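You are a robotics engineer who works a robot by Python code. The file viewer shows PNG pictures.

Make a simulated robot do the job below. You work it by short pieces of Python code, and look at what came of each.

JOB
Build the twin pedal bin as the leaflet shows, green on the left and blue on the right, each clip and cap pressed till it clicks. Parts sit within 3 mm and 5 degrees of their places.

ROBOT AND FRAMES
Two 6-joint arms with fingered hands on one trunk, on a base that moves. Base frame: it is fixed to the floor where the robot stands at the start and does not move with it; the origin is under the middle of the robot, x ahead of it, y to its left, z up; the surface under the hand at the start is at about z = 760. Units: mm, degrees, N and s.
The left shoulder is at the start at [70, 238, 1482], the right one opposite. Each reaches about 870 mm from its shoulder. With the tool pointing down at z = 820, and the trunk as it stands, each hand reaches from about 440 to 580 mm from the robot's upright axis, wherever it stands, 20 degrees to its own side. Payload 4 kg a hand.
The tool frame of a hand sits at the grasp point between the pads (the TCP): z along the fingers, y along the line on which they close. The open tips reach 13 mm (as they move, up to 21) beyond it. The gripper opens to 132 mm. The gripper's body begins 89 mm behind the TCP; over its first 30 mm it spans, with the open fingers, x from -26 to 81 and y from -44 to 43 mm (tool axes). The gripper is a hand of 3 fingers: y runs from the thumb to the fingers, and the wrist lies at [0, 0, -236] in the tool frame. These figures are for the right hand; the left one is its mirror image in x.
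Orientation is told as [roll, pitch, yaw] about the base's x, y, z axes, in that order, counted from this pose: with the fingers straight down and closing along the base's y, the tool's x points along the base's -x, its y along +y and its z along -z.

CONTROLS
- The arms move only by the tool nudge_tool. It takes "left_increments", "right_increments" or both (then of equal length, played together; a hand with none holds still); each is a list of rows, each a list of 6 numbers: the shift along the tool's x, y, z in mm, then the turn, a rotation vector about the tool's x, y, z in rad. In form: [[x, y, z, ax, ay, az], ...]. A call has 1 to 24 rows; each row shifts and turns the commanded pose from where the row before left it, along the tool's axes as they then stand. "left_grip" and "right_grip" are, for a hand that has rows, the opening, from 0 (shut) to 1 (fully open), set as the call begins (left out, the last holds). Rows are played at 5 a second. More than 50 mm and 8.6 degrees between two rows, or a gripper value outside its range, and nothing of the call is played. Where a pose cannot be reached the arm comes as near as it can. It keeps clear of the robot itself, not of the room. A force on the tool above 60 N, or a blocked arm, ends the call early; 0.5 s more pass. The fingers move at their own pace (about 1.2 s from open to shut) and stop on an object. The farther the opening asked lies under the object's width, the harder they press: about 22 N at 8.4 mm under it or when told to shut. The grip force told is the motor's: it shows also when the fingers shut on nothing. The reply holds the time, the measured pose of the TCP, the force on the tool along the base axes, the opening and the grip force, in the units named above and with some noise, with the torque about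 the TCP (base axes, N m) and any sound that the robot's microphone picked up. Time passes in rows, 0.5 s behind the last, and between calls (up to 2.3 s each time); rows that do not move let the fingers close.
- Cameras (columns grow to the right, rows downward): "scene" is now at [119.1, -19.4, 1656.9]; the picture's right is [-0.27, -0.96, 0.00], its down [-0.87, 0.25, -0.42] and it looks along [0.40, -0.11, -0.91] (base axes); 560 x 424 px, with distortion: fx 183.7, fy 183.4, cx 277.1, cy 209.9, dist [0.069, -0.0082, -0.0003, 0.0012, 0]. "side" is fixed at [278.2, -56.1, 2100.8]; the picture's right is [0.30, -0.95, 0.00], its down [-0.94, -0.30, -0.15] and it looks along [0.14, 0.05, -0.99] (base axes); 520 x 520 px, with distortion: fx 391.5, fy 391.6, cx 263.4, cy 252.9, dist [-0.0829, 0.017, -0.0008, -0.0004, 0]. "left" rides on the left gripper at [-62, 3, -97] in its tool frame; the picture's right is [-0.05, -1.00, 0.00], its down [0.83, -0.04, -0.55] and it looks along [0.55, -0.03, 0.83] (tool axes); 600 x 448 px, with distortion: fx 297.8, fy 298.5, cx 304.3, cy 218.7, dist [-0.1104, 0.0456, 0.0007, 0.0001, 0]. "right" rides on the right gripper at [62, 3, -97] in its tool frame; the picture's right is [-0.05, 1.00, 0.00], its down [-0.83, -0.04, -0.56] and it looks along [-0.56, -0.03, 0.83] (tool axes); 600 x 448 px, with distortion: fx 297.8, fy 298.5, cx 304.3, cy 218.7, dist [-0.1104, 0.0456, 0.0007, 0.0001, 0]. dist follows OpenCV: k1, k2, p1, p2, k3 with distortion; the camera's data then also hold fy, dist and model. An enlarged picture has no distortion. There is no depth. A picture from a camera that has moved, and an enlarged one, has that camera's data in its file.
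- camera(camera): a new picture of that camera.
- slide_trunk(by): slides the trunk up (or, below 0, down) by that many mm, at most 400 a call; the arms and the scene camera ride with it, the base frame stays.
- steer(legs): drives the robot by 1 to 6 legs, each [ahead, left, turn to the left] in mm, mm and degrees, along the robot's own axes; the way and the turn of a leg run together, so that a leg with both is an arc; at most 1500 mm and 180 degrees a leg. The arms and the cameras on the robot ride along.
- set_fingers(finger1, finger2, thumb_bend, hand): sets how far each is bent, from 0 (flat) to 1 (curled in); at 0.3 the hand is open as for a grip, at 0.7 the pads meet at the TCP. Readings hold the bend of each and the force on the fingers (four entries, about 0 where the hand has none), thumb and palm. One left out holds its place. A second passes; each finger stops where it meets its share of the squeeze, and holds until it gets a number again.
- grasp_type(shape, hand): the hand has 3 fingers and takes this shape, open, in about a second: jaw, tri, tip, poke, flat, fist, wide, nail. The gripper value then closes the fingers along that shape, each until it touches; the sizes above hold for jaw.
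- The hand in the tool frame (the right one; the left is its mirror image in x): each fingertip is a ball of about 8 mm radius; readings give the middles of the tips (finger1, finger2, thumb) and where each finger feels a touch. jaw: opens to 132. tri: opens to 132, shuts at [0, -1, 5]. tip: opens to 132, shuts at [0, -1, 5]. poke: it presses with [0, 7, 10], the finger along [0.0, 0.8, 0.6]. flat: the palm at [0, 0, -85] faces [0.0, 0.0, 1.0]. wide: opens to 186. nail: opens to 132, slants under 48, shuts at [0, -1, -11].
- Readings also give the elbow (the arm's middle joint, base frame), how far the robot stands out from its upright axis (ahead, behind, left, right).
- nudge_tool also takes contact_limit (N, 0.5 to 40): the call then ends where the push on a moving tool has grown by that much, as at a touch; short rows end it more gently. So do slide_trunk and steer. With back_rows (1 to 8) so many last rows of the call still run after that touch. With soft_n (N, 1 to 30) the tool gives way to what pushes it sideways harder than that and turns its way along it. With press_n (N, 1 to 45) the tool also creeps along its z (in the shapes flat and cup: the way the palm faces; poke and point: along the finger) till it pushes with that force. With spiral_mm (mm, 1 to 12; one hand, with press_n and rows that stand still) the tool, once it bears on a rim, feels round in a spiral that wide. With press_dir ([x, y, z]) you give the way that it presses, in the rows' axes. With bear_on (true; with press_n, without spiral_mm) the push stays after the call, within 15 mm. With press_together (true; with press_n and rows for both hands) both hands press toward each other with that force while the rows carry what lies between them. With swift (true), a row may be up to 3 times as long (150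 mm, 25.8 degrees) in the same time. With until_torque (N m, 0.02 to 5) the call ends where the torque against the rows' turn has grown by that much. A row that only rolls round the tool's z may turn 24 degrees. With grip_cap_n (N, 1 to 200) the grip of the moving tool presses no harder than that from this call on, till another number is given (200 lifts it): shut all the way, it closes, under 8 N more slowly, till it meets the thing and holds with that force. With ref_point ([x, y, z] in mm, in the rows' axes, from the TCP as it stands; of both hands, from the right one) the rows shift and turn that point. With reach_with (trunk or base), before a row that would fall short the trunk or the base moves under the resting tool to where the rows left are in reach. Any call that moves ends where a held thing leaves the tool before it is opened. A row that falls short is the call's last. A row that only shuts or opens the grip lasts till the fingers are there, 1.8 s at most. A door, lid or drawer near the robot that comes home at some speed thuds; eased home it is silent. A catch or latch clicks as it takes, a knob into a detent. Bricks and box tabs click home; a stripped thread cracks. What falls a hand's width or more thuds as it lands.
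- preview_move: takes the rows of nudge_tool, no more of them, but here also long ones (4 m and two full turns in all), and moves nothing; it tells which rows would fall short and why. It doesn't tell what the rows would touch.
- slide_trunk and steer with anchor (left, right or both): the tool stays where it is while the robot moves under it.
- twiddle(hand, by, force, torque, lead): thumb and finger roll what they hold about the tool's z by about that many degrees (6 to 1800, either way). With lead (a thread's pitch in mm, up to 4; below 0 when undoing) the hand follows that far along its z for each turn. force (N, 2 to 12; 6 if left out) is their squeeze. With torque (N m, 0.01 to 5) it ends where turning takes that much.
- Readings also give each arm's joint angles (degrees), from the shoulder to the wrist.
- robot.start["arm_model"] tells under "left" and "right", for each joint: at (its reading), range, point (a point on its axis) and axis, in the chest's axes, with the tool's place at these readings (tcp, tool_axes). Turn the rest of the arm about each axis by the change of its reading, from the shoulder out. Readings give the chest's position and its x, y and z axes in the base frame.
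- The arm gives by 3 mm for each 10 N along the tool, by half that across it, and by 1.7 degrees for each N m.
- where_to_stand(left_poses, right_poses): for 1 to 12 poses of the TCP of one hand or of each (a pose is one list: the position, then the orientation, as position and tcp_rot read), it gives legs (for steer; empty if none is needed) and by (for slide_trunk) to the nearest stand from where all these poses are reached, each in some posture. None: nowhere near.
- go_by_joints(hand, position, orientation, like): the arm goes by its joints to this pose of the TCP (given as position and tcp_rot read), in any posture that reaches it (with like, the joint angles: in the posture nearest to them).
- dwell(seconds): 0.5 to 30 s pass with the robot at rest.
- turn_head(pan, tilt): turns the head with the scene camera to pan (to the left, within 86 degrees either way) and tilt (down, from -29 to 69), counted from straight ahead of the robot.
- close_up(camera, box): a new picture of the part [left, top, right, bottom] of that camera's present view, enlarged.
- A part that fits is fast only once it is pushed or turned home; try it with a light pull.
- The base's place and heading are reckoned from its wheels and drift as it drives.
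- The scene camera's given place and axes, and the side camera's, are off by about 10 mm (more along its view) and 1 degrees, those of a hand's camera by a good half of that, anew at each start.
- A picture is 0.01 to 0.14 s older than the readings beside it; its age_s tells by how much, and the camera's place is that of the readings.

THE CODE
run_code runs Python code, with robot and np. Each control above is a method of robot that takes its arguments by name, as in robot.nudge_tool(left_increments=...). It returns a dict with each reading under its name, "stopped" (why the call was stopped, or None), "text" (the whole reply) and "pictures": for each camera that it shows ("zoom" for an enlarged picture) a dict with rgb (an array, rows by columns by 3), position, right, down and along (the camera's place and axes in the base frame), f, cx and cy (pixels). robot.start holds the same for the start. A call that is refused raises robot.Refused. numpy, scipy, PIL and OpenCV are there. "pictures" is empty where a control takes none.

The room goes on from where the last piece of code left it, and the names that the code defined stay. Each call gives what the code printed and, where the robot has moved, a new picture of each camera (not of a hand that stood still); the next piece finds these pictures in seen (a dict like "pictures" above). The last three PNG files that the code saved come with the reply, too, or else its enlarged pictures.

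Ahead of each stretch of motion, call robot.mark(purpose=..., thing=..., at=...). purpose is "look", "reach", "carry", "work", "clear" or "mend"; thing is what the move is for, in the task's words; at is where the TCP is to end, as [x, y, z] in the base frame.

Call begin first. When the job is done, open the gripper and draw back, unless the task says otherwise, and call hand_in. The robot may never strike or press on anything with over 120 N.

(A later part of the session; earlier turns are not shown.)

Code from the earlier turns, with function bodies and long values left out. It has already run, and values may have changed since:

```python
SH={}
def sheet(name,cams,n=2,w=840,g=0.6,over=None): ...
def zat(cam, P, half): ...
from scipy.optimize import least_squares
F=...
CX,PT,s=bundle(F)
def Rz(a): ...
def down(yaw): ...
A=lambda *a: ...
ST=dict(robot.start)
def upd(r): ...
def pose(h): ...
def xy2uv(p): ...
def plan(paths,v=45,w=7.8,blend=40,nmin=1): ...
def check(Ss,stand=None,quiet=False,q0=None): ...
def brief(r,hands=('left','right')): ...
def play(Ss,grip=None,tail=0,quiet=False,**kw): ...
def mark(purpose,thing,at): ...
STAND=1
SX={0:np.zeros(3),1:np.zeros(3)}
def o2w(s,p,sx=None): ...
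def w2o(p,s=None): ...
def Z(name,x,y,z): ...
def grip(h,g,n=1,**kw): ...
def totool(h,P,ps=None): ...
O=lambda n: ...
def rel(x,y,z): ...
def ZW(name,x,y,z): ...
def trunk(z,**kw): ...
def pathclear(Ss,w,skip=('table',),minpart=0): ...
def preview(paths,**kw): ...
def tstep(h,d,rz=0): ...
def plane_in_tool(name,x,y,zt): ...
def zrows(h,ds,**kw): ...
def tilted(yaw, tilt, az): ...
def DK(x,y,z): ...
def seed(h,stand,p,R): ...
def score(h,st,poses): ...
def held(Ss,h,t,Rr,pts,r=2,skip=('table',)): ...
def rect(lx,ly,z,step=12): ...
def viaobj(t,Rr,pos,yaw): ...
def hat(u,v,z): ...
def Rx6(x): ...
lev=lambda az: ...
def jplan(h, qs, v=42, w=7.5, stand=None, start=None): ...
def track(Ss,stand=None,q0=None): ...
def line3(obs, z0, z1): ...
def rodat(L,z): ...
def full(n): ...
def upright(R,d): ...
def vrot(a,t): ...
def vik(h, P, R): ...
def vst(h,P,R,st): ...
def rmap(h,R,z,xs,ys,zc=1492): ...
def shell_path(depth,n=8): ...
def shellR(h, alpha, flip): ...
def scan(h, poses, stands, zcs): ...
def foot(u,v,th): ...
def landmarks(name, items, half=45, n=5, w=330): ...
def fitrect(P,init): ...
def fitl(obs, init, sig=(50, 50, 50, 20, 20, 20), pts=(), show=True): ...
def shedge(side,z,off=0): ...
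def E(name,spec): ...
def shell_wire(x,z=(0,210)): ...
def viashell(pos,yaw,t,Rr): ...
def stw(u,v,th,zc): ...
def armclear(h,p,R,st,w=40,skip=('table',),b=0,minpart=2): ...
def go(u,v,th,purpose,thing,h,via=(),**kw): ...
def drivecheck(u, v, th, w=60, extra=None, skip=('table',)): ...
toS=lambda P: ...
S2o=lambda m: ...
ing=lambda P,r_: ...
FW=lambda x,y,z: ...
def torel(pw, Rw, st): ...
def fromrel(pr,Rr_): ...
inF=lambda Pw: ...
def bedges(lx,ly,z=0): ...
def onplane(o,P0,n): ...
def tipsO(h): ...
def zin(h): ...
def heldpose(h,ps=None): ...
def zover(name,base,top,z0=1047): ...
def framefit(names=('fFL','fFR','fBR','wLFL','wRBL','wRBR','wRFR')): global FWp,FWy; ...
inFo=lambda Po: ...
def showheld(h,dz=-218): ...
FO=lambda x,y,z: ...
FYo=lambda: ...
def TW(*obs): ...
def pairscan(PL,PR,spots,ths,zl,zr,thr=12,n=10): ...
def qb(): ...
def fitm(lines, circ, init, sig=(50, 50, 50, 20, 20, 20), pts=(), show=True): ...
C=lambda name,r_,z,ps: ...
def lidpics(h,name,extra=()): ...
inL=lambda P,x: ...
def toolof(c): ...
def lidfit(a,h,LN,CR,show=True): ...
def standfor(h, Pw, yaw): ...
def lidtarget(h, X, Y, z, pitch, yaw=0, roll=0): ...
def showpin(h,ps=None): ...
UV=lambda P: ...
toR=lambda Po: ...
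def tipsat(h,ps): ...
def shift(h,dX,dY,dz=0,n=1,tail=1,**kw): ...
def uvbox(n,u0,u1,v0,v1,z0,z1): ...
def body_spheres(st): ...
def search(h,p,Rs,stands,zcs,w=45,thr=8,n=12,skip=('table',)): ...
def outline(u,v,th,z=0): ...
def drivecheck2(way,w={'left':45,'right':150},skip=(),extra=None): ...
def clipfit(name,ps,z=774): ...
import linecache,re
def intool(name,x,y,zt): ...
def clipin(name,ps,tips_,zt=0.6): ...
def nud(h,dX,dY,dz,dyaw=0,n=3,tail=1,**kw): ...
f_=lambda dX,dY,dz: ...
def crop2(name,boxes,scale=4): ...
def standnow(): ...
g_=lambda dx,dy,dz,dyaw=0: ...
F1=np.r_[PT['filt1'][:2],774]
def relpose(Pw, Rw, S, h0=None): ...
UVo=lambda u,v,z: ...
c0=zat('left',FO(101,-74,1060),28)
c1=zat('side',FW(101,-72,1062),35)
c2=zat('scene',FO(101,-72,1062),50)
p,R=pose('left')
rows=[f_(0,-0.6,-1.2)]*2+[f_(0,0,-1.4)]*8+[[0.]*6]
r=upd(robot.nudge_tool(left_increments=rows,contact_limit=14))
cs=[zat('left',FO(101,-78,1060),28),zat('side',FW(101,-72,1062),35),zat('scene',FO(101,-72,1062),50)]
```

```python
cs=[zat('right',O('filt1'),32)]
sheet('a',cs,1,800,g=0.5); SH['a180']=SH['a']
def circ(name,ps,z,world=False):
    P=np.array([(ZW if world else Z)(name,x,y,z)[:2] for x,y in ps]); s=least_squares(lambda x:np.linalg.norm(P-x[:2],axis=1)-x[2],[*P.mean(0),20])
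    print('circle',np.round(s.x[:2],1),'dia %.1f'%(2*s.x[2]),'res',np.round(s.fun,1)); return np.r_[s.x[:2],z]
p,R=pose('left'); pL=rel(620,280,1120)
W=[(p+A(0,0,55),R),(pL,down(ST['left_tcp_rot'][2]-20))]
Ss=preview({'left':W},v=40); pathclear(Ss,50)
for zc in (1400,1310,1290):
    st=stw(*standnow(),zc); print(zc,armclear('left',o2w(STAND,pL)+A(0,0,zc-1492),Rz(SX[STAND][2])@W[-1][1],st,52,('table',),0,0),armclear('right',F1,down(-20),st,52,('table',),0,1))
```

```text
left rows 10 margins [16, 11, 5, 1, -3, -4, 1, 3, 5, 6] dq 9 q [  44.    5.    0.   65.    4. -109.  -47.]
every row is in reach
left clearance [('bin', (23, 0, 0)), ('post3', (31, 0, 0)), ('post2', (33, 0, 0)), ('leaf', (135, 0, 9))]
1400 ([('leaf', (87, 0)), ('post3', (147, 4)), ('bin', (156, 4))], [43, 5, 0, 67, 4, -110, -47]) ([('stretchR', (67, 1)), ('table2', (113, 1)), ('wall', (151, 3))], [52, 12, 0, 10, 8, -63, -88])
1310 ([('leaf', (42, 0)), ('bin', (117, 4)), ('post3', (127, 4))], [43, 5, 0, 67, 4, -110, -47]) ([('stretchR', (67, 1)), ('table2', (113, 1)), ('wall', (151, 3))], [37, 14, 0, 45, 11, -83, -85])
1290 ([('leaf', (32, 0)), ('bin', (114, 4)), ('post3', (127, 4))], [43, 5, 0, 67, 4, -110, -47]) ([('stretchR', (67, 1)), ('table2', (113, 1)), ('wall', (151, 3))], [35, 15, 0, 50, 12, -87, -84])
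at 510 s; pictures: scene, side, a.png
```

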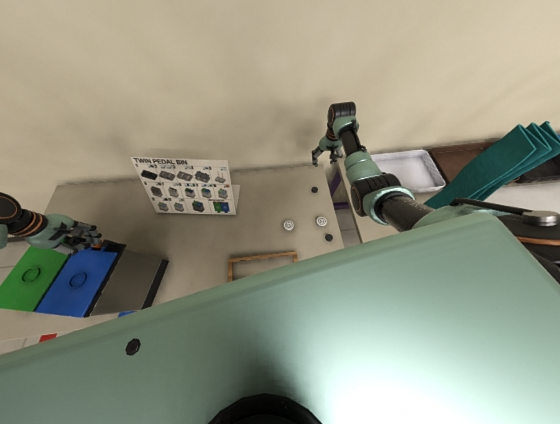

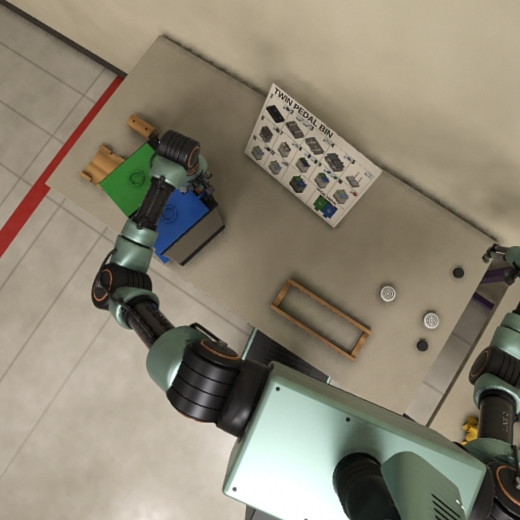

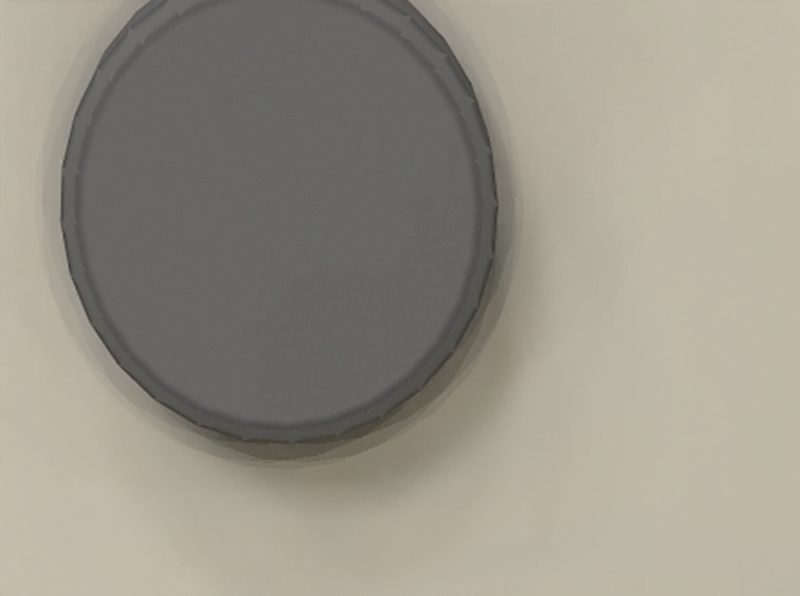

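```python
cF=circ('a180',[(62,210),(497,205),(297,443),(120,362),(425,390),(98,62),(470,90)],770.3)
print(O('filt1'),pose('right')[0])
pL=rel(625,280,1112)
W=[(p+A(0,0,50)+Rz(FYo())@A(8,0,0),R),(rel(530,470,1124),down(ST['left_tcp_rot'][2]-5)),(pL,down(ST['left_tcp_rot'][2]-10))]
Rg=down(ST['right_tcp_rot'][2]); pR=A(cF[0],cF[1],950)
Ss=plan({'left':W,'right':[(pR,Rg)]},v=40); check(Ss); pathclear(Ss,50)
mark('reach','filter disc',A(cF[0],cF[1],775))
r=play(Ss,grip={'left':52/186})
st=stw(*standnow(),1316); print(armclear('left',o2w(STAND,pose('left')[0])+A(0,0,1316-1492),Rz(SX[STAND][2])@pose('left')[1],st,52,('table',),0,0))
cs=[zat('side',FW(101,0,1060),110),zat('scene',FO(101,0,1060),150)]
sheet('a',cs,2,800); SH['a181']=SH['a']
```

```text
circle [ 742.2 -595. ] dia 36.1 res [-0.1 -0.2  0.  -0.2  0.3  0.2 -0.1]
[ 743.6 -594.5  769.9] [ 745.6 -596.9 1002.5]
left rows 11 margins [16, 11, 6, 5, 4, 4, 4, 4, 6, 7, 8] dq 9 q [  44.    5.    0.   62.    4. -107.  -37.]
right rows 11 margins [24, 25, 26, 27, 28, 28, 28, 27, 25, 24, 24] dq 3 q [ 38.  13.   0.  42.  11. -81. -85.]
left clearance [('bin', (22, 0, 0)), ('post3', (33, 0, 0)), ('post2', (35, 0, 0)), ('leaf', (126, 0, 10))]
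right clearance [('wall', (150, 3, 0)), ('table2', (199, 0, 10)), ('stretchR', (237, 0, 10))]
t=513.8 stop=None
 left p=[760.3, 60.2, 1111.1] rpy=[0.3, -0.2, -122.9] F=[-0.2, 0.1, -0.5] M=[-0.03, -0.01, 0.01] w=50.8 gf=0.1 ff=[0.0, 0.0, 0.0, 0.0, 0.0, 0.1] q=[43, 6, 0, 65, 5, -108, -37]
 right p=[743.1, -595.4, 949.4] rpy=[0.2, -0.2, -13.6] F=[0.3, -0.5, 0.2] M=[0.0, 0.03, 0.0] w=51.9 gf=0.2 ff=[0.0, 0.0, 0.1, 0.1, 0.0, 0.0] q=[36, 14, 0, 46, 11, -82, -84]
 NOTE left joints allow a turn about the tool's z of: [130.0, -210.0] | right joints allow a turn about the tool's z of: [250.0, -80.0]
([('leaf', (38, 0)), ('bin', (116, 4)), ('post3', (125, 4))], [43, 5, 0, 64, 4, -107, -37])
at 514 s; pictures: scene, right, left, side, a.png
```

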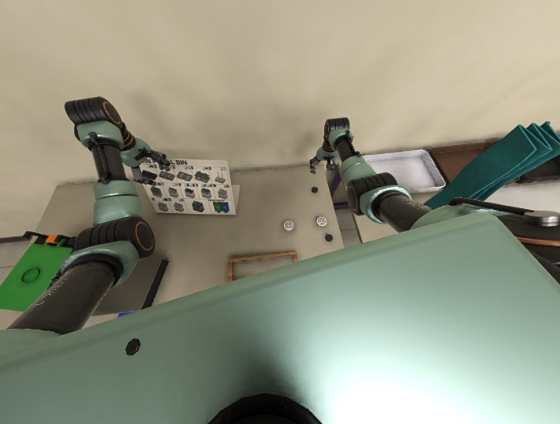

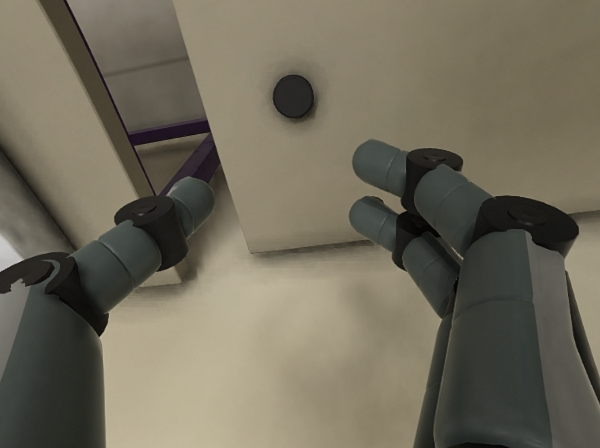

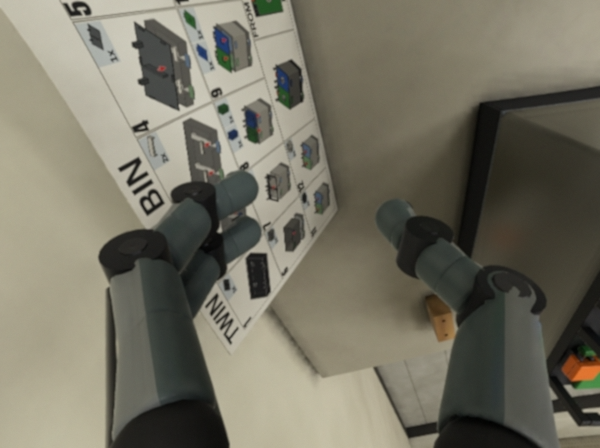

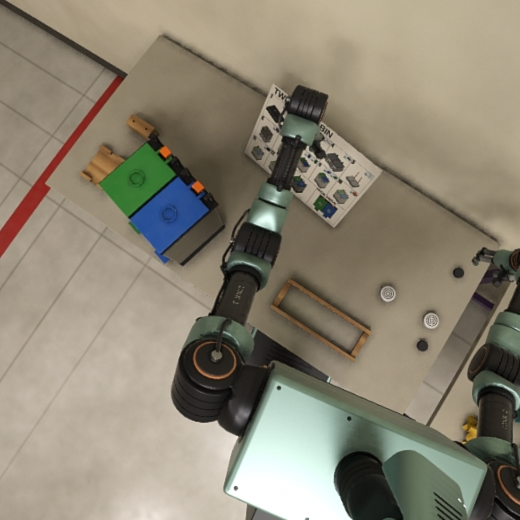

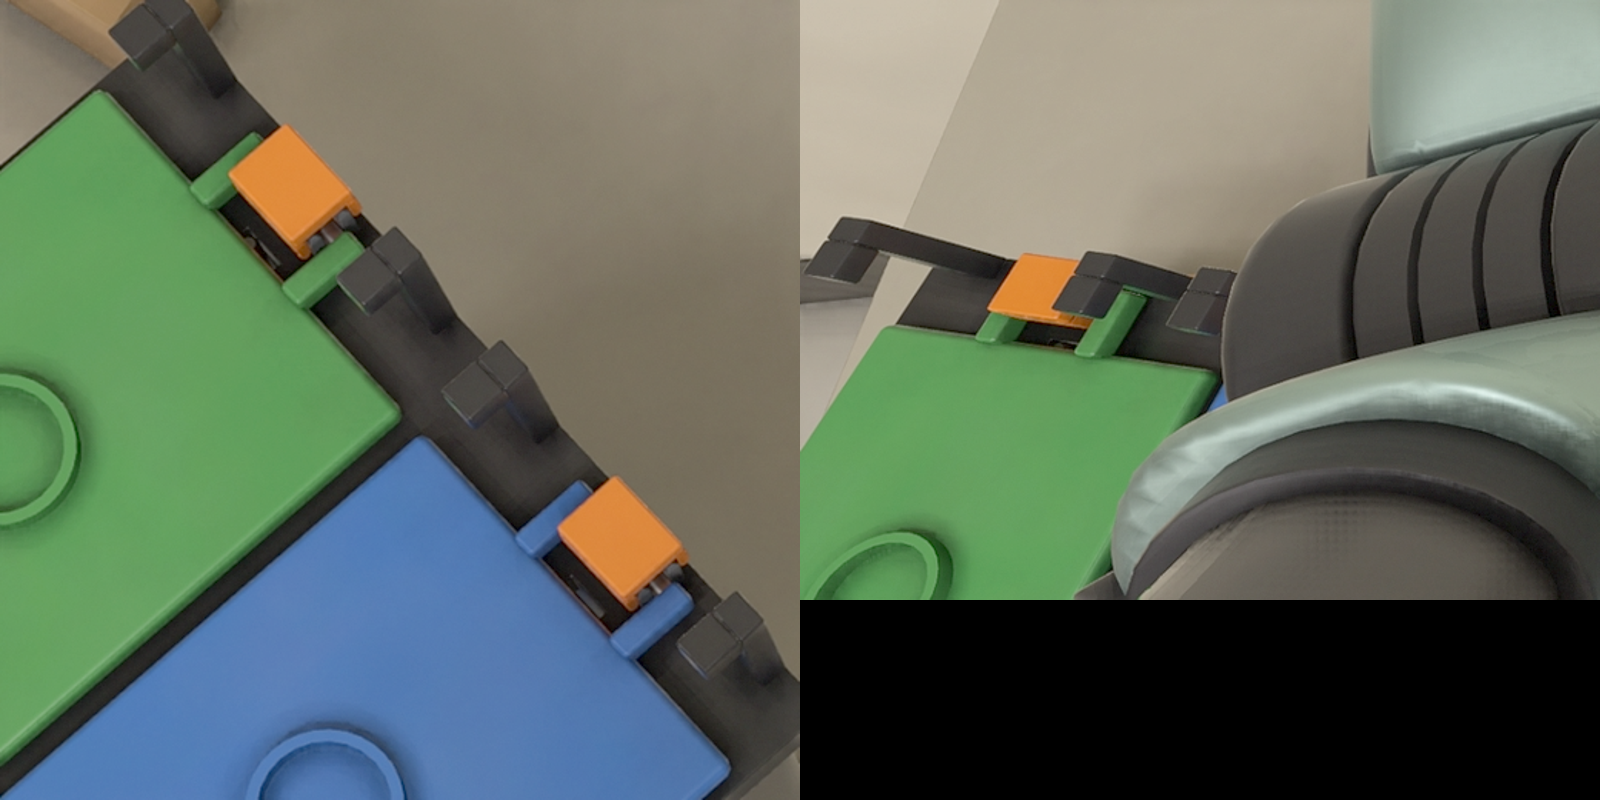

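```python
for n in ['rtL','rtR','guideL','guideR','gL','gR']: print(n,np.round(inF(PT[n]),1),[o[0] for o in F[n]])
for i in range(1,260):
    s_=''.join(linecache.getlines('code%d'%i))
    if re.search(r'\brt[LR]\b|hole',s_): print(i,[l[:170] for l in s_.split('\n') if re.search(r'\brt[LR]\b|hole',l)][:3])
```

```text
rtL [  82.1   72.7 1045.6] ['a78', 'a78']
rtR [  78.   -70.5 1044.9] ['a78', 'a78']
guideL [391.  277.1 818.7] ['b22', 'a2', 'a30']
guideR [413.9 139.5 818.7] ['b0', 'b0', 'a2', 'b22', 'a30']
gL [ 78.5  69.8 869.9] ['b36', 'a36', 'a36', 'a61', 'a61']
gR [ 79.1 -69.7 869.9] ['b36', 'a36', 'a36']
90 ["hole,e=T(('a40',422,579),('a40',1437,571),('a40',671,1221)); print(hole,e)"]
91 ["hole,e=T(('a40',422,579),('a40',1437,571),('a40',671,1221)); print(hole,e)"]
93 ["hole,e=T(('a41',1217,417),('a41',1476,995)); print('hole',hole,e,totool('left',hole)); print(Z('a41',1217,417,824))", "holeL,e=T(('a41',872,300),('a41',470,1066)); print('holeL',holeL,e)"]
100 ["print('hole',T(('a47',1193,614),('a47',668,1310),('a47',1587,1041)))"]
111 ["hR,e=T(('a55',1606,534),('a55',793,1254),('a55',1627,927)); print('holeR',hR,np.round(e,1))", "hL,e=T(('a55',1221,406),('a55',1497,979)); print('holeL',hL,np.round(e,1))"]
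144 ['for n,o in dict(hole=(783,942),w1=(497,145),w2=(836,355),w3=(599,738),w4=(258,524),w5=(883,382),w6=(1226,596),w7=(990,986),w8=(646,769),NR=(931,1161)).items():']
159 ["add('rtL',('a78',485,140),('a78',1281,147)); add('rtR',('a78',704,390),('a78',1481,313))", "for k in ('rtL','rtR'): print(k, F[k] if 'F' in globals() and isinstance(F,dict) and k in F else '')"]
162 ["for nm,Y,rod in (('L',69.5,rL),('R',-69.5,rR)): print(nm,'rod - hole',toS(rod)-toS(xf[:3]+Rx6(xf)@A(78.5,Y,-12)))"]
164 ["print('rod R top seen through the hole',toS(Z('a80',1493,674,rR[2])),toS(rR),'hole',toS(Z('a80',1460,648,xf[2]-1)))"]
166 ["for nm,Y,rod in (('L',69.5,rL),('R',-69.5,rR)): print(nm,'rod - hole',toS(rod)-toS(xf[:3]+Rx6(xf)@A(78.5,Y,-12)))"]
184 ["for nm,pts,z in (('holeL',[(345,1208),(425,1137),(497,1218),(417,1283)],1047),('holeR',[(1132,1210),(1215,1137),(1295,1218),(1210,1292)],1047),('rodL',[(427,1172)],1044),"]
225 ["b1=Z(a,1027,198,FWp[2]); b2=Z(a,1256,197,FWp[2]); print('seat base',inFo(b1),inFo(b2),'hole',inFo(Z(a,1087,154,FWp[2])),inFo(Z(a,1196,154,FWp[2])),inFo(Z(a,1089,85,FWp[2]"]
at 514 s; pictures: none, as the robot has not moved
```

```python
s_=''.join(linecache.getlines('code184')); print(s_[:1500])
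nm_=re.search(r"'(a\d+)'",s_[s_.find('holeL'):]).group(1); print(nm_)
cams_=[c_[0] for c_ in SH[nm_]]; print([c_['cam'] for c_ in cams_])
sheet('a',cams_[-2:]+[zat('side',FW(82,70,1046),15),zat('side',FW(82,-70,1046),15)],2,800,g=0.45); SH['a182']=SH['a']
```

```text
FO=lambda x,y,z: w2o(FW(x,y,z))
cams=[zm('right',[340,280,500,448]),zat('scene',FO(60,60,960),110)]
sheet('a',cams,2,800,0.35); SH['a86']=SH['a']
inF=lambda Pw: np.r_[(Rz(FWy).T@(np.array(Pw)-A(FWp[0],FWp[1],0)))]
for n in ('gL','gR','guideL','guideR','baseFL','baseFR'): print(n,inF(PT[n]))
for nm,pts,z in (('holeL',[(345,1208),(425,1137),(497,1218),(417,1283)],1047),('holeR',[(1132,1210),(1215,1137),(1295,1218),(1210,1292)],1047),('rodL',[(427,1172)],1044),('rodR',[(1213,1217)],1044)):
    print(nm,np.mean([inF(ZW('a85',x,y,z)) for x,y in pts],0))
print(inspect.getsource(rodat)); print(inspect.getsource(line3))

a85
['side', 'side', 'side', 'side']
at 514 s; pictures: a.png
```

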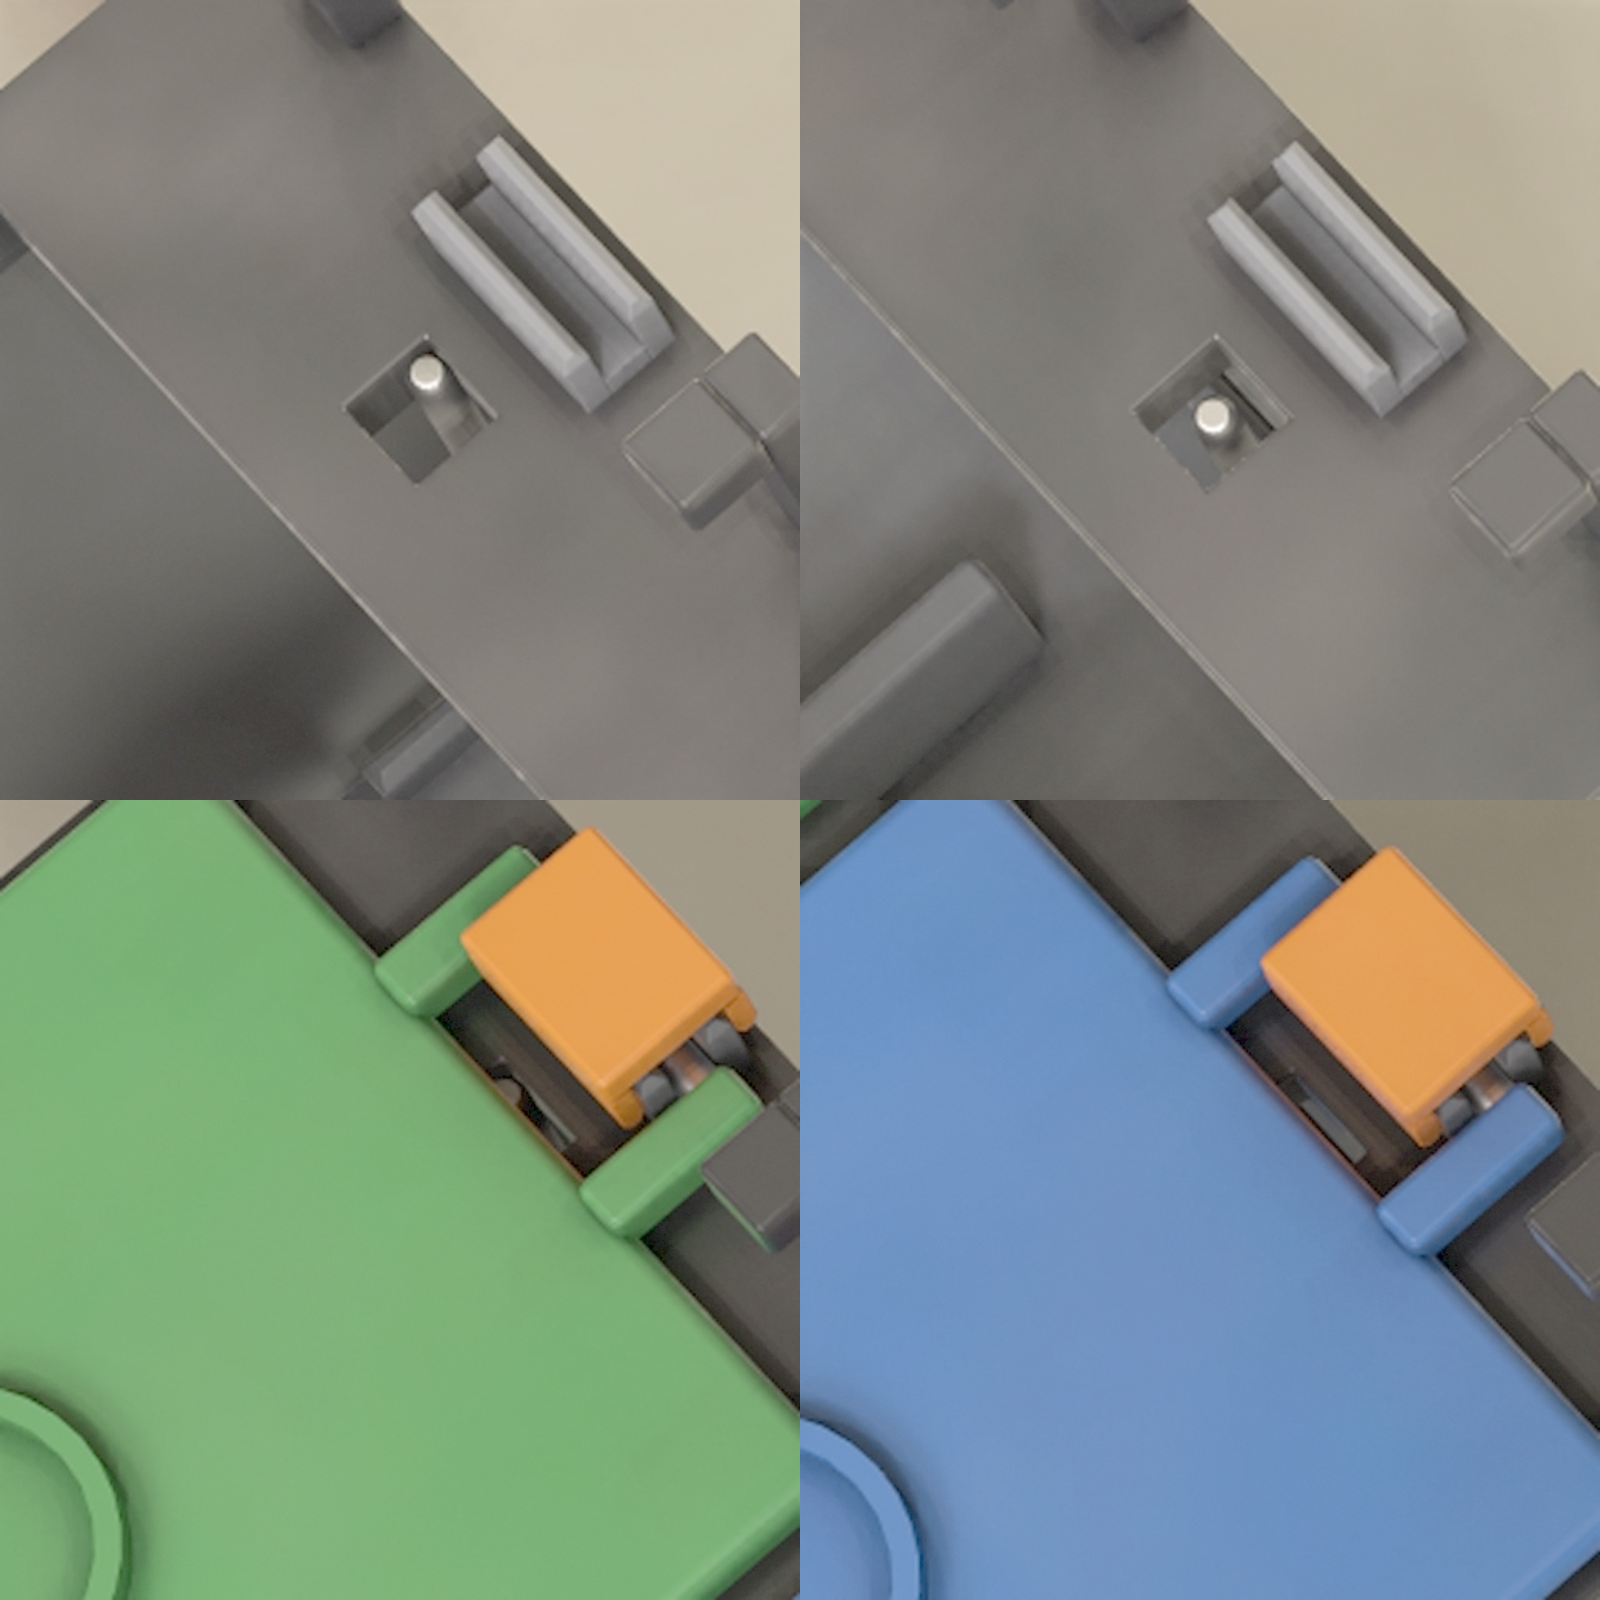

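```python
trunk(1492-(949.4-798)); brief(ST)
cs=[zat('right',cF,42),zat('side',PT['filt1'],40),full('left')]
sheet('a',cs,2,800,g=0.5); SH['a183']=SH['a']; print(ST['right_fingertips'])
```

```text
chest [150.6, -242.3, 1340.7] None
t=516.2 stop=None
 left p=[760.8, 59.4, 960.3] rpy=[0.4, -0.1, -122.9] F=[0.3, 0.0, 0.4] M=[0.04, -0.03, 0.0] w=50.8 gf=0.1 ff=[0.0, 0.1, 0.1, 0.0, 0.1, 0.0] q=[43, 6, 0, 65, 5, -108, -37]
 right p=[741.2, -596.3, 797.5] rpy=[0.2, -0.2, -13.6] F=[0.0, 0.0, 0.6] M=[0.04, 0.0, 0.01] w=51.9 gf=0.1 ff=[0.0, 0.0, 0.0, 0.0, 0.0, 0.0] q=[36, 14, 0, 45, 11, -82, -84]
[[12.0, 33.6, 5.3], [-11.6, 33.3, 5.1], [-0.3, -35.8, 3.8]]
at 516 s; pictures: scene, right, left, side, a.png
```

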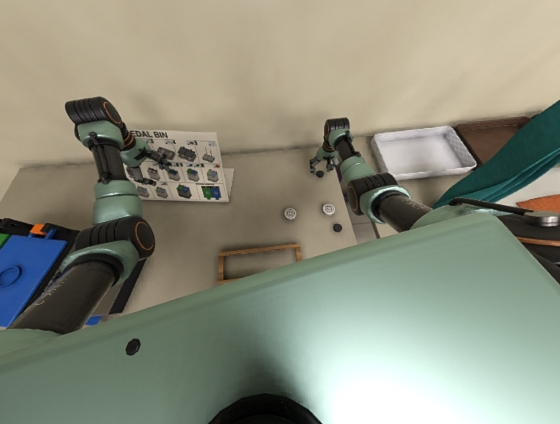

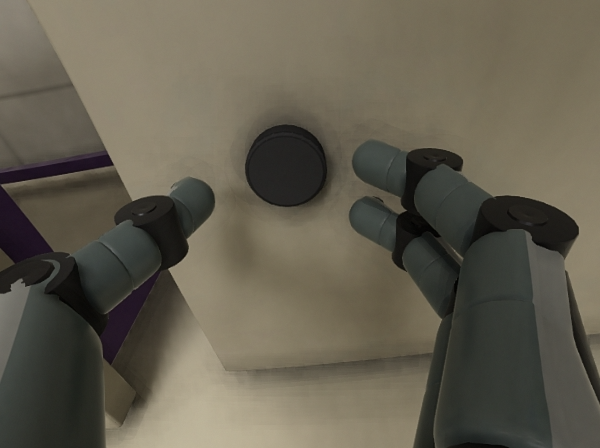

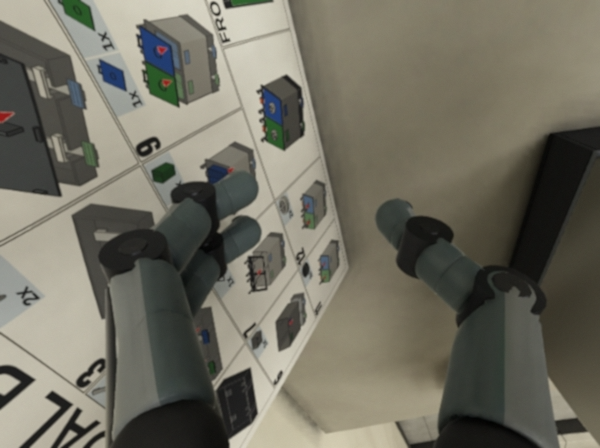

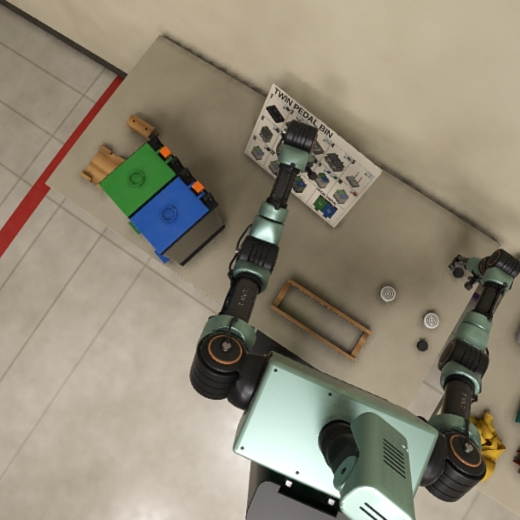

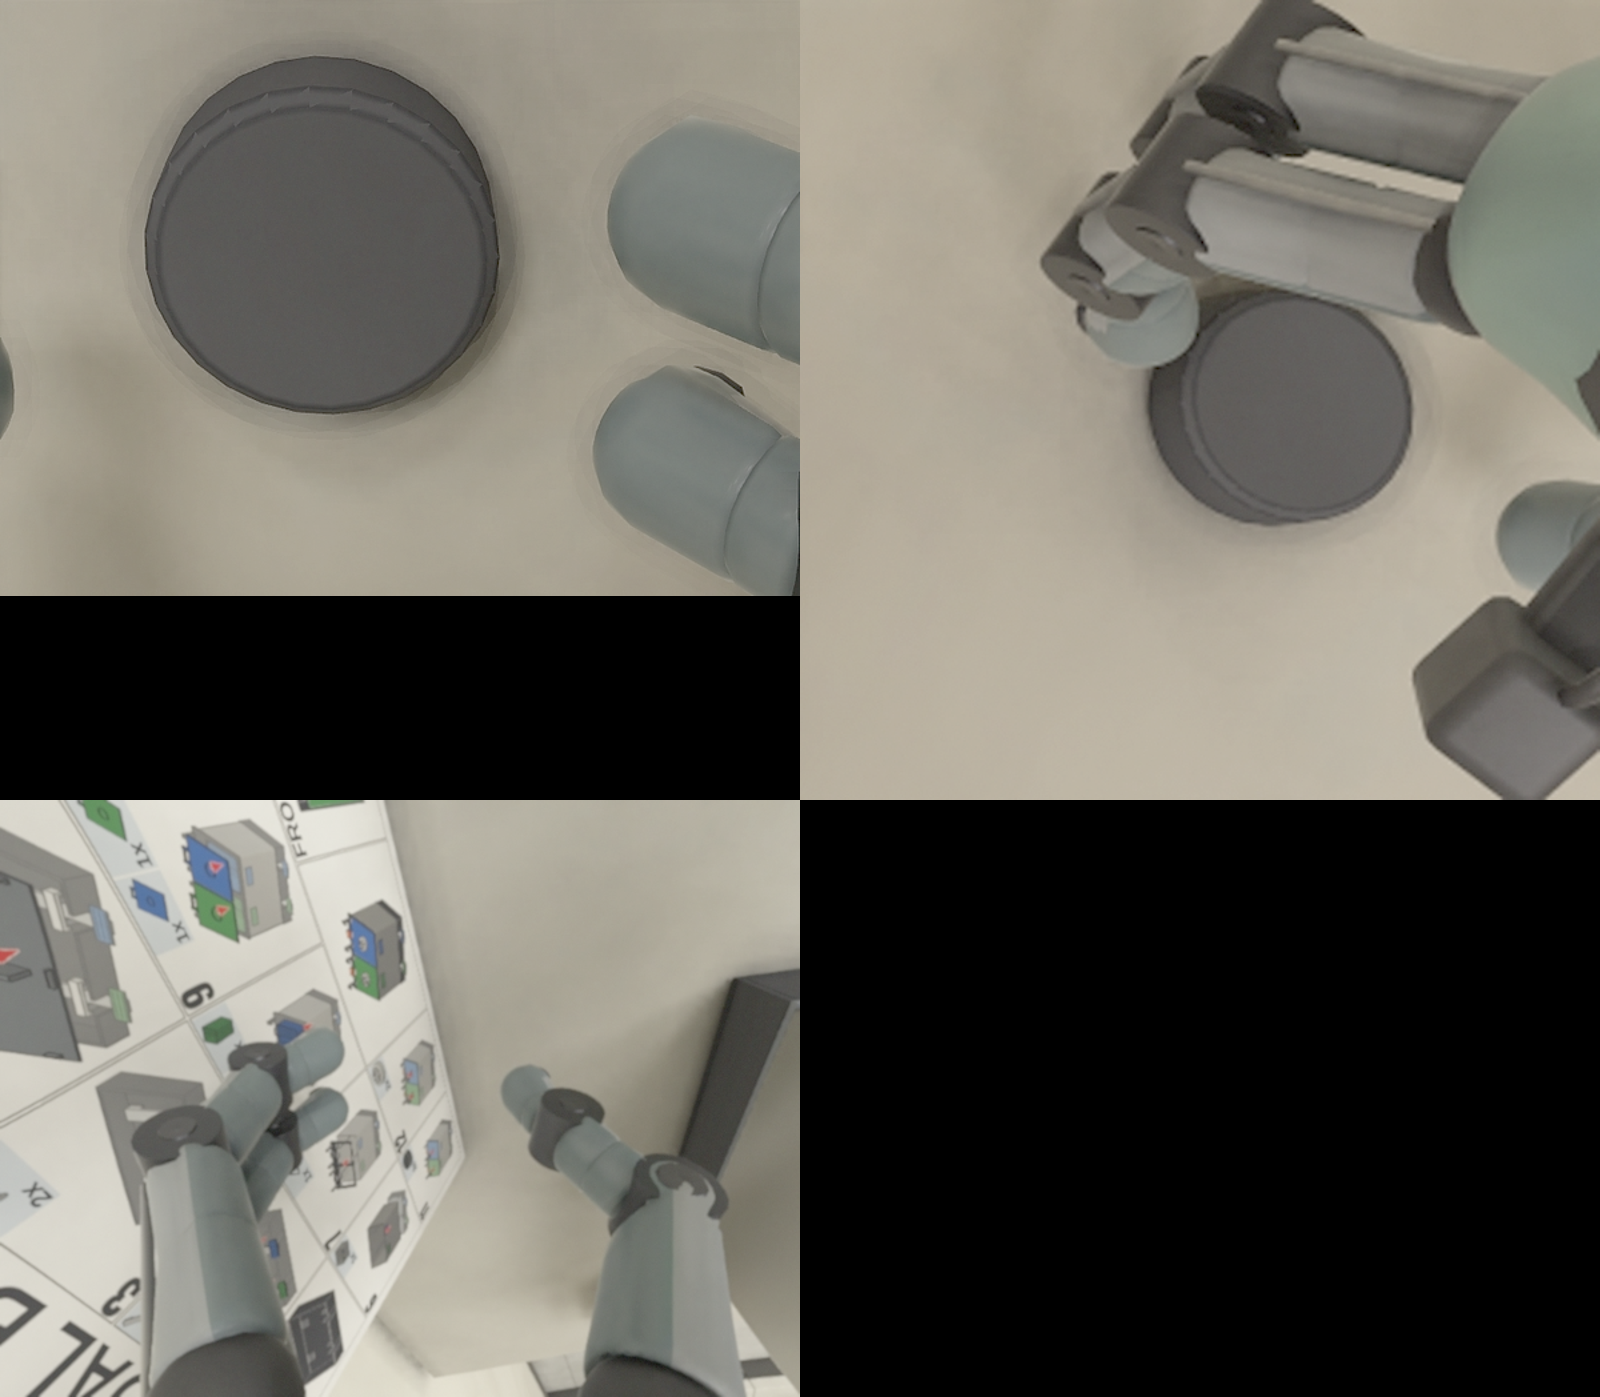

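```python
ps=toolof(SH['a183'][0][0])
for z in (769,770,771,772):
    cF=circ('a183',[(146,240),(497,250),(325,413),(200,365),(450,360),(310,87),(200,130),(430,122)],z)
    print(z,'in tool',totool('right',cF,ps),'bottom edge radius',[round(float(np.linalg.norm((Z('a183',x,y,761)-cF)[:2])),1) for x,y in [(322,56),(245,72),(410,78)]])
cw=circ('a183',[(1183,410),(1412,408),(1300,519),(1215,482),(1385,478),(1385,330)],770,True); print(w2o(cw))
```

```text
circle [ 743.5 -595.4] dia 36.0 res [-0.1 -0.   0.2  0.1 -0.3  0.  -0.1  0.2]
769 in tool [-1.   0.1 28.3] bottom edge radius [18.6, 18.6, 18.8]
circle [ 743.  -595.2] dia 35.7 res [-0.1 -0.   0.2  0.1 -0.3  0.  -0.1  0.2]
770 in tool [-0.6  0.2 27.3] bottom edge radius [18.2, 18.2, 18.3]
circle [ 742.6 -595. ] dia 35.4 res [-0.1 -0.   0.2  0.1 -0.3  0.  -0.1  0.2]
771 in tool [-0.1  0.2 26.3] bottom edge radius [17.7, 17.8, 17.9]
circle [ 742.2 -594.8] dia 35.1 res [-0.1 -0.   0.2  0.1 -0.3  0.  -0.1  0.2]
772 in tool [ 0.3  0.3 25.3] bottom edge radius [17.2, 17.4, 17.5]
circle [ 607.2 -652.1] dia 35.9 res [-0.4 -0.1  0.3  0.3 -0.4  0.3]
[ 744.4 -594.5  770. ]
at 516 s; pictures: none, as the robot has not moved
```

```python
r=upd(robot.slide_trunk(by=-21.6,contact_limit=3)); brief(r,['right'])
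c0=zat('right',cF,42)
r=grip('right',0.0,n=2,grip_cap_n=12)
cs=[c0,zat('right',cF,42),zat('side',PT['filt1'],40)]
sheet('a',cs,3,600,g=0.5); SH['a184']=SH['a']
```

```text
t=518.4 stop=None
 right p=[742.8, -595.4, 775.6] rpy=[0.2, -0.2, -13.6] F=[-0.4, -0.7, 0.7] M=[0.03, 0.01, 0.01] w=51.9 gf=0.1 ff=[0.0, 0.0, 0.0, 0.0, 0.0, 0.0] q=[36, 14, 0, 45, 11, -82, -84]
t=520.0 stop=None
 right p=[742.9, -595.2, 775.7] rpy=[0.2, -0.2, -13.6] F=[-0.7, 0.9, 0.8] M=[0.01, 0.04, 0.0] w=27.0 gf=8.5 ff=[3.3, 3.7, 0.0, 0.0, 6.9, 0.0] q=[36, 14, 0, 45, 11, -82, -84]
 NOTE left_mean force: [-0.08, 0.06, 0.07] | right_mean force: [0.04, -0.18, 0.17] | right_touch: [[8.9, 17.0, 6.2], [-9.1, 17.5, 6.3], [1.2, -14.4, 5.3]] | right joints allow a turn about the tool's z of: [250.0, -80.0]
  tips [[12.0, 22.9, 5.4], [-12.4, 21.4, 4.1], [0.0, -20.7, 4.1]] bend [0.61, 0.62, 0.62]
at 520 s; pictures: scene, right, left, side, a.png
```

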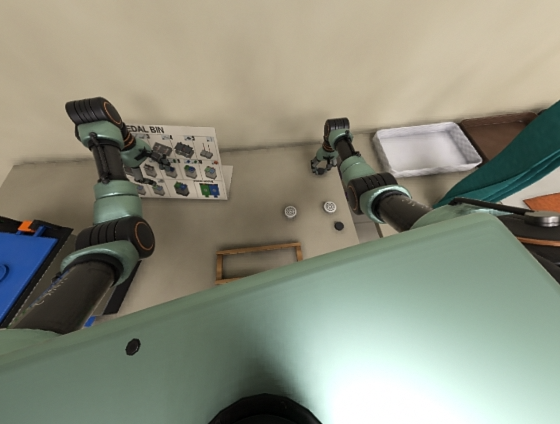

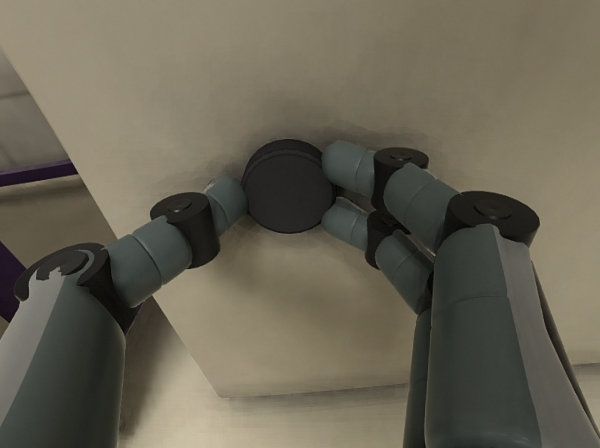

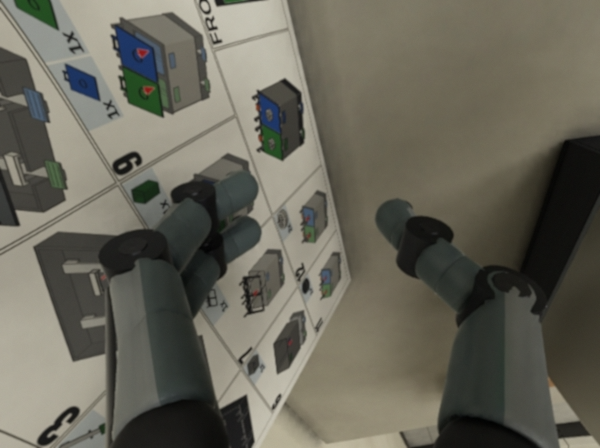

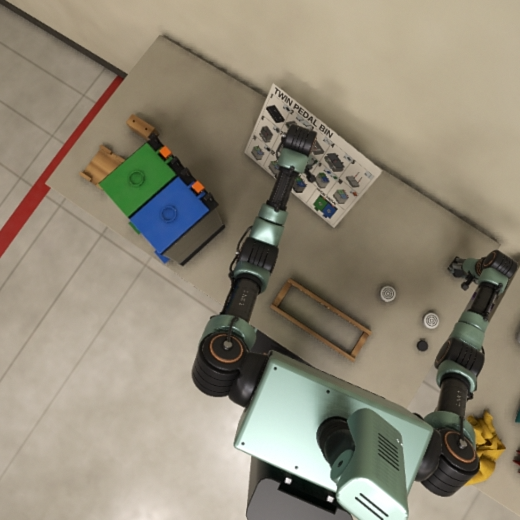

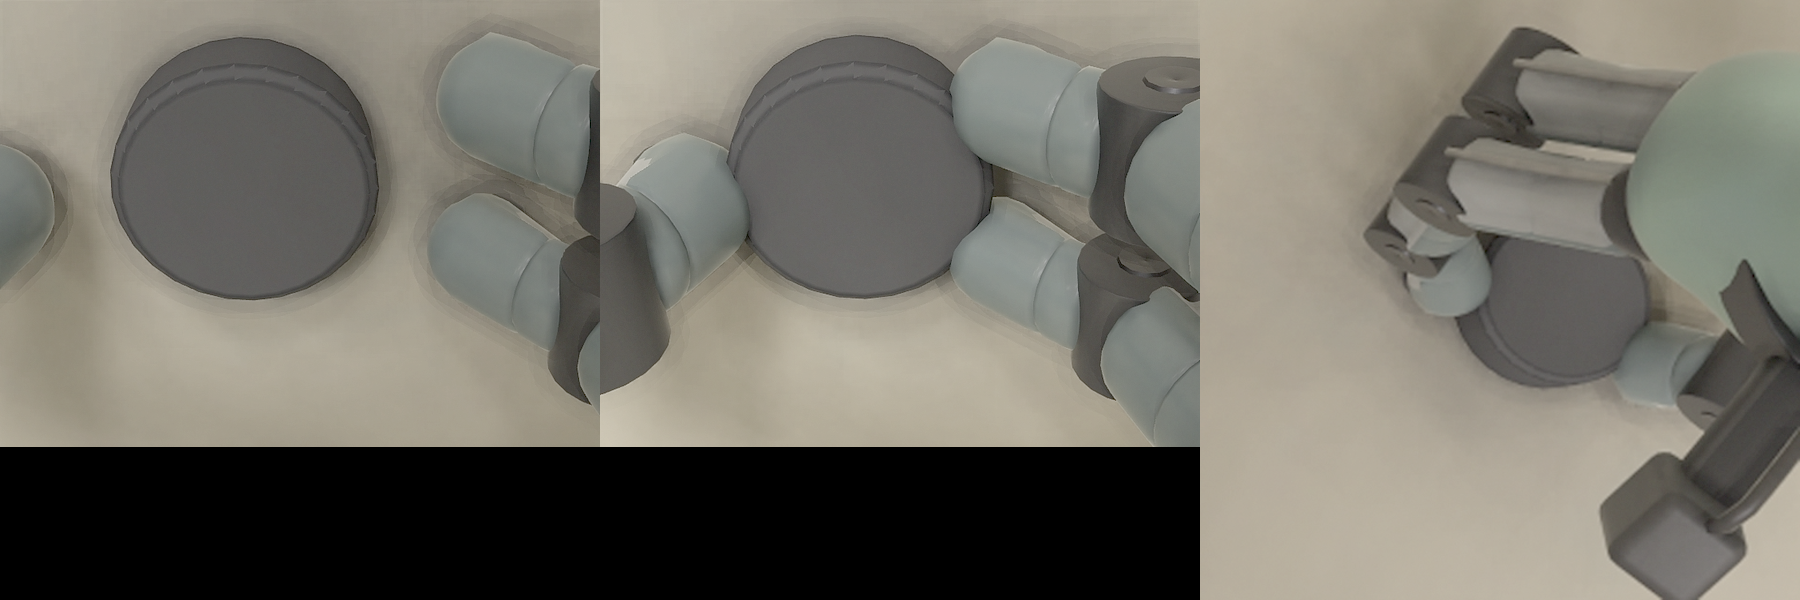

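```python
mark('carry','filter disc',FO(-7,-69.8,1068))
r=zrows('right',[4,8,12,16]); brief(r,['right'])
p,R=pose('right')
cs=[zat('right',p+R@A(0,0,8),42),zat('side',o2w(STAND,p),40),zat('scene',p,60)]
sheet('a',cs,3,600,g=0.5); SH['a185']=SH['a']
```

```text
right z 816.2 F [0.4, -0.2, -0.4] w 26.6 []
t=521.5 stop=None
 right p=[740.5, -596.6, 816.2] rpy=[0.2, -0.2, -13.6] F=[0.4, -0.2, -0.4] M=[0.0, -0.01, -0.02] w=26.6 gf=12.1 ff=[5.0, 5.3, 0.0, 0.0, 10.3, 0.0] q=[34, 15, 0, 56, 12, -90, -83]
 NOTE right_touch: [[8.6, 16.6, 5.8], [-9.7, 16.3, 6.0], [1.3, -13.9, 4.9]] | right joints allow a turn about the tool's z of: [250.0, -80.0]
at 522 s; pictures: scene, right, side, a.png
```

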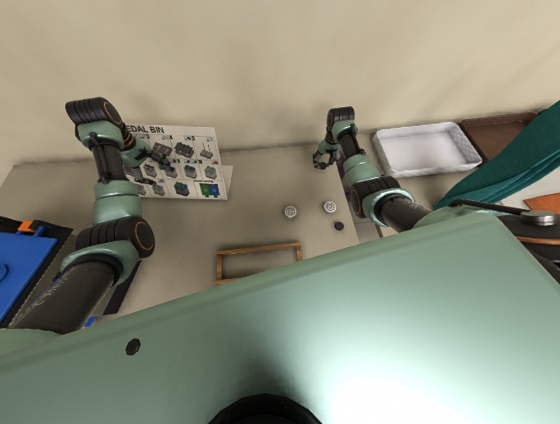

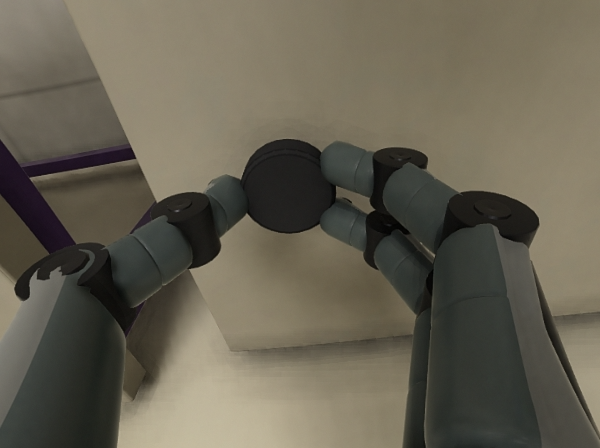

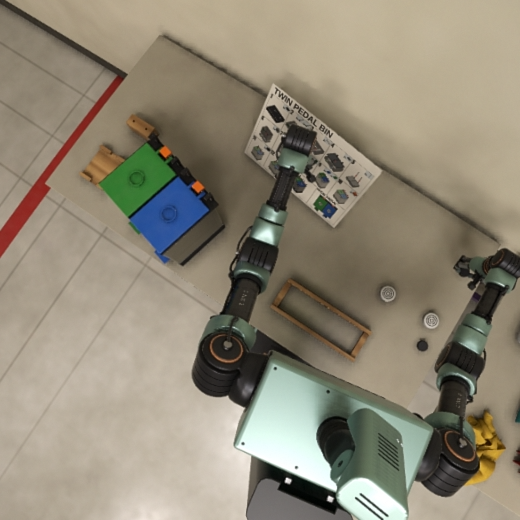

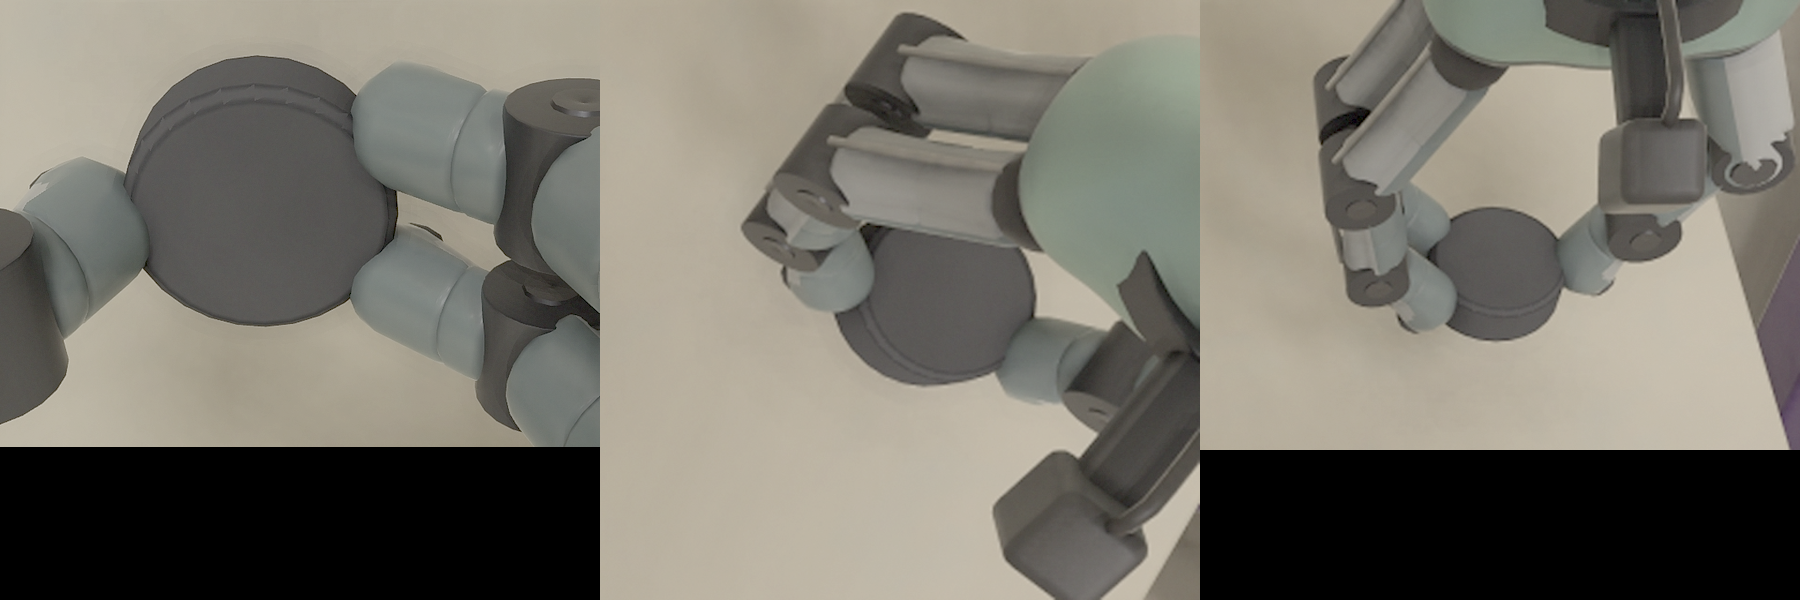

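```python
zc=ST['chest position'][2]
pR=rel(640,-272,zc-366); Ss=plan({'right':[(pR,pose('right')[1])]},v=40); check(Ss); pathclear(Ss,30)
r=play(Ss)
def standat(h,Puv,d):
    # stand from which the hand, as it is, is over this table point, seen in direction d
    x0,y0,h0=ST['robot x, y, heading']; q=Rz(h0).T@(pose(h)[0]-A(x0,y0,0)); rr=np.hypot(q[0],q[1]); b=np.degrees(np.arctan2(q[1],q[0]))
    return (float(Puv[0]-rr*np.cos(np.radians(d))),float(Puv[1]-rr*np.sin(np.radians(d))),float(d-b))
P1=standat('left',xy2uv(PT['filt2'][:2]),-29); print(P1)
drivecheck2([P1],w={'left':52,'right':30})
```

```text
right rows 7 margins [24, 20, 17, 14, 11, 10, 9] dq 4 q [  49.    4.    0.   58.    3. -106.  -77.]
right clearance [('stretchR', (113, 0, 0)), ('wall', (117, 3, 6)), ('table2', (142, 1, 0)), ('leaf', (258, 1, 6))]
t=523.3 stop=None
 right p=[795.8, -490.2, 952.9] rpy=[0.1, -0.2, -13.6] F=[0.3, -0.7, -0.5] M=[-0.01, 0.02, 0.01] w=26.7 gf=12.2 ff=[5.0, 5.3, 0.0, 0.0, 10.1, 0.0] q=[48, 3, 0, 59, 2, -107, -77]
 NOTE right_touch: [[9.2, 16.9, 5.7], [-9.2, 15.9, 5.7], [0.6, -14.3, 4.6]] | right joints allow a turn about the tool's z of: [240.0, -90.0]
(-124.35424681225322, -152.07321900945533, -53.24616300786776)
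drive clearance [(('left', 'leaf'), (-3, 0, 0, 0.26)), (('body', 'stretchR'), (13, 7, 0, 0.32)), (('right', 'wall'), (115, 3, 0, 0.0)), (('left', 'bin'), (117, 4, 0, 0.0)), (('body', 'table'), (117, 8, 0, 0.0)), (('left', 'post3'), (125, 4, 0, 0.0)), (('right', 'table2'), (148, 0, 0, 0.37))]
at 523 s; pictures: scene, right, side
```

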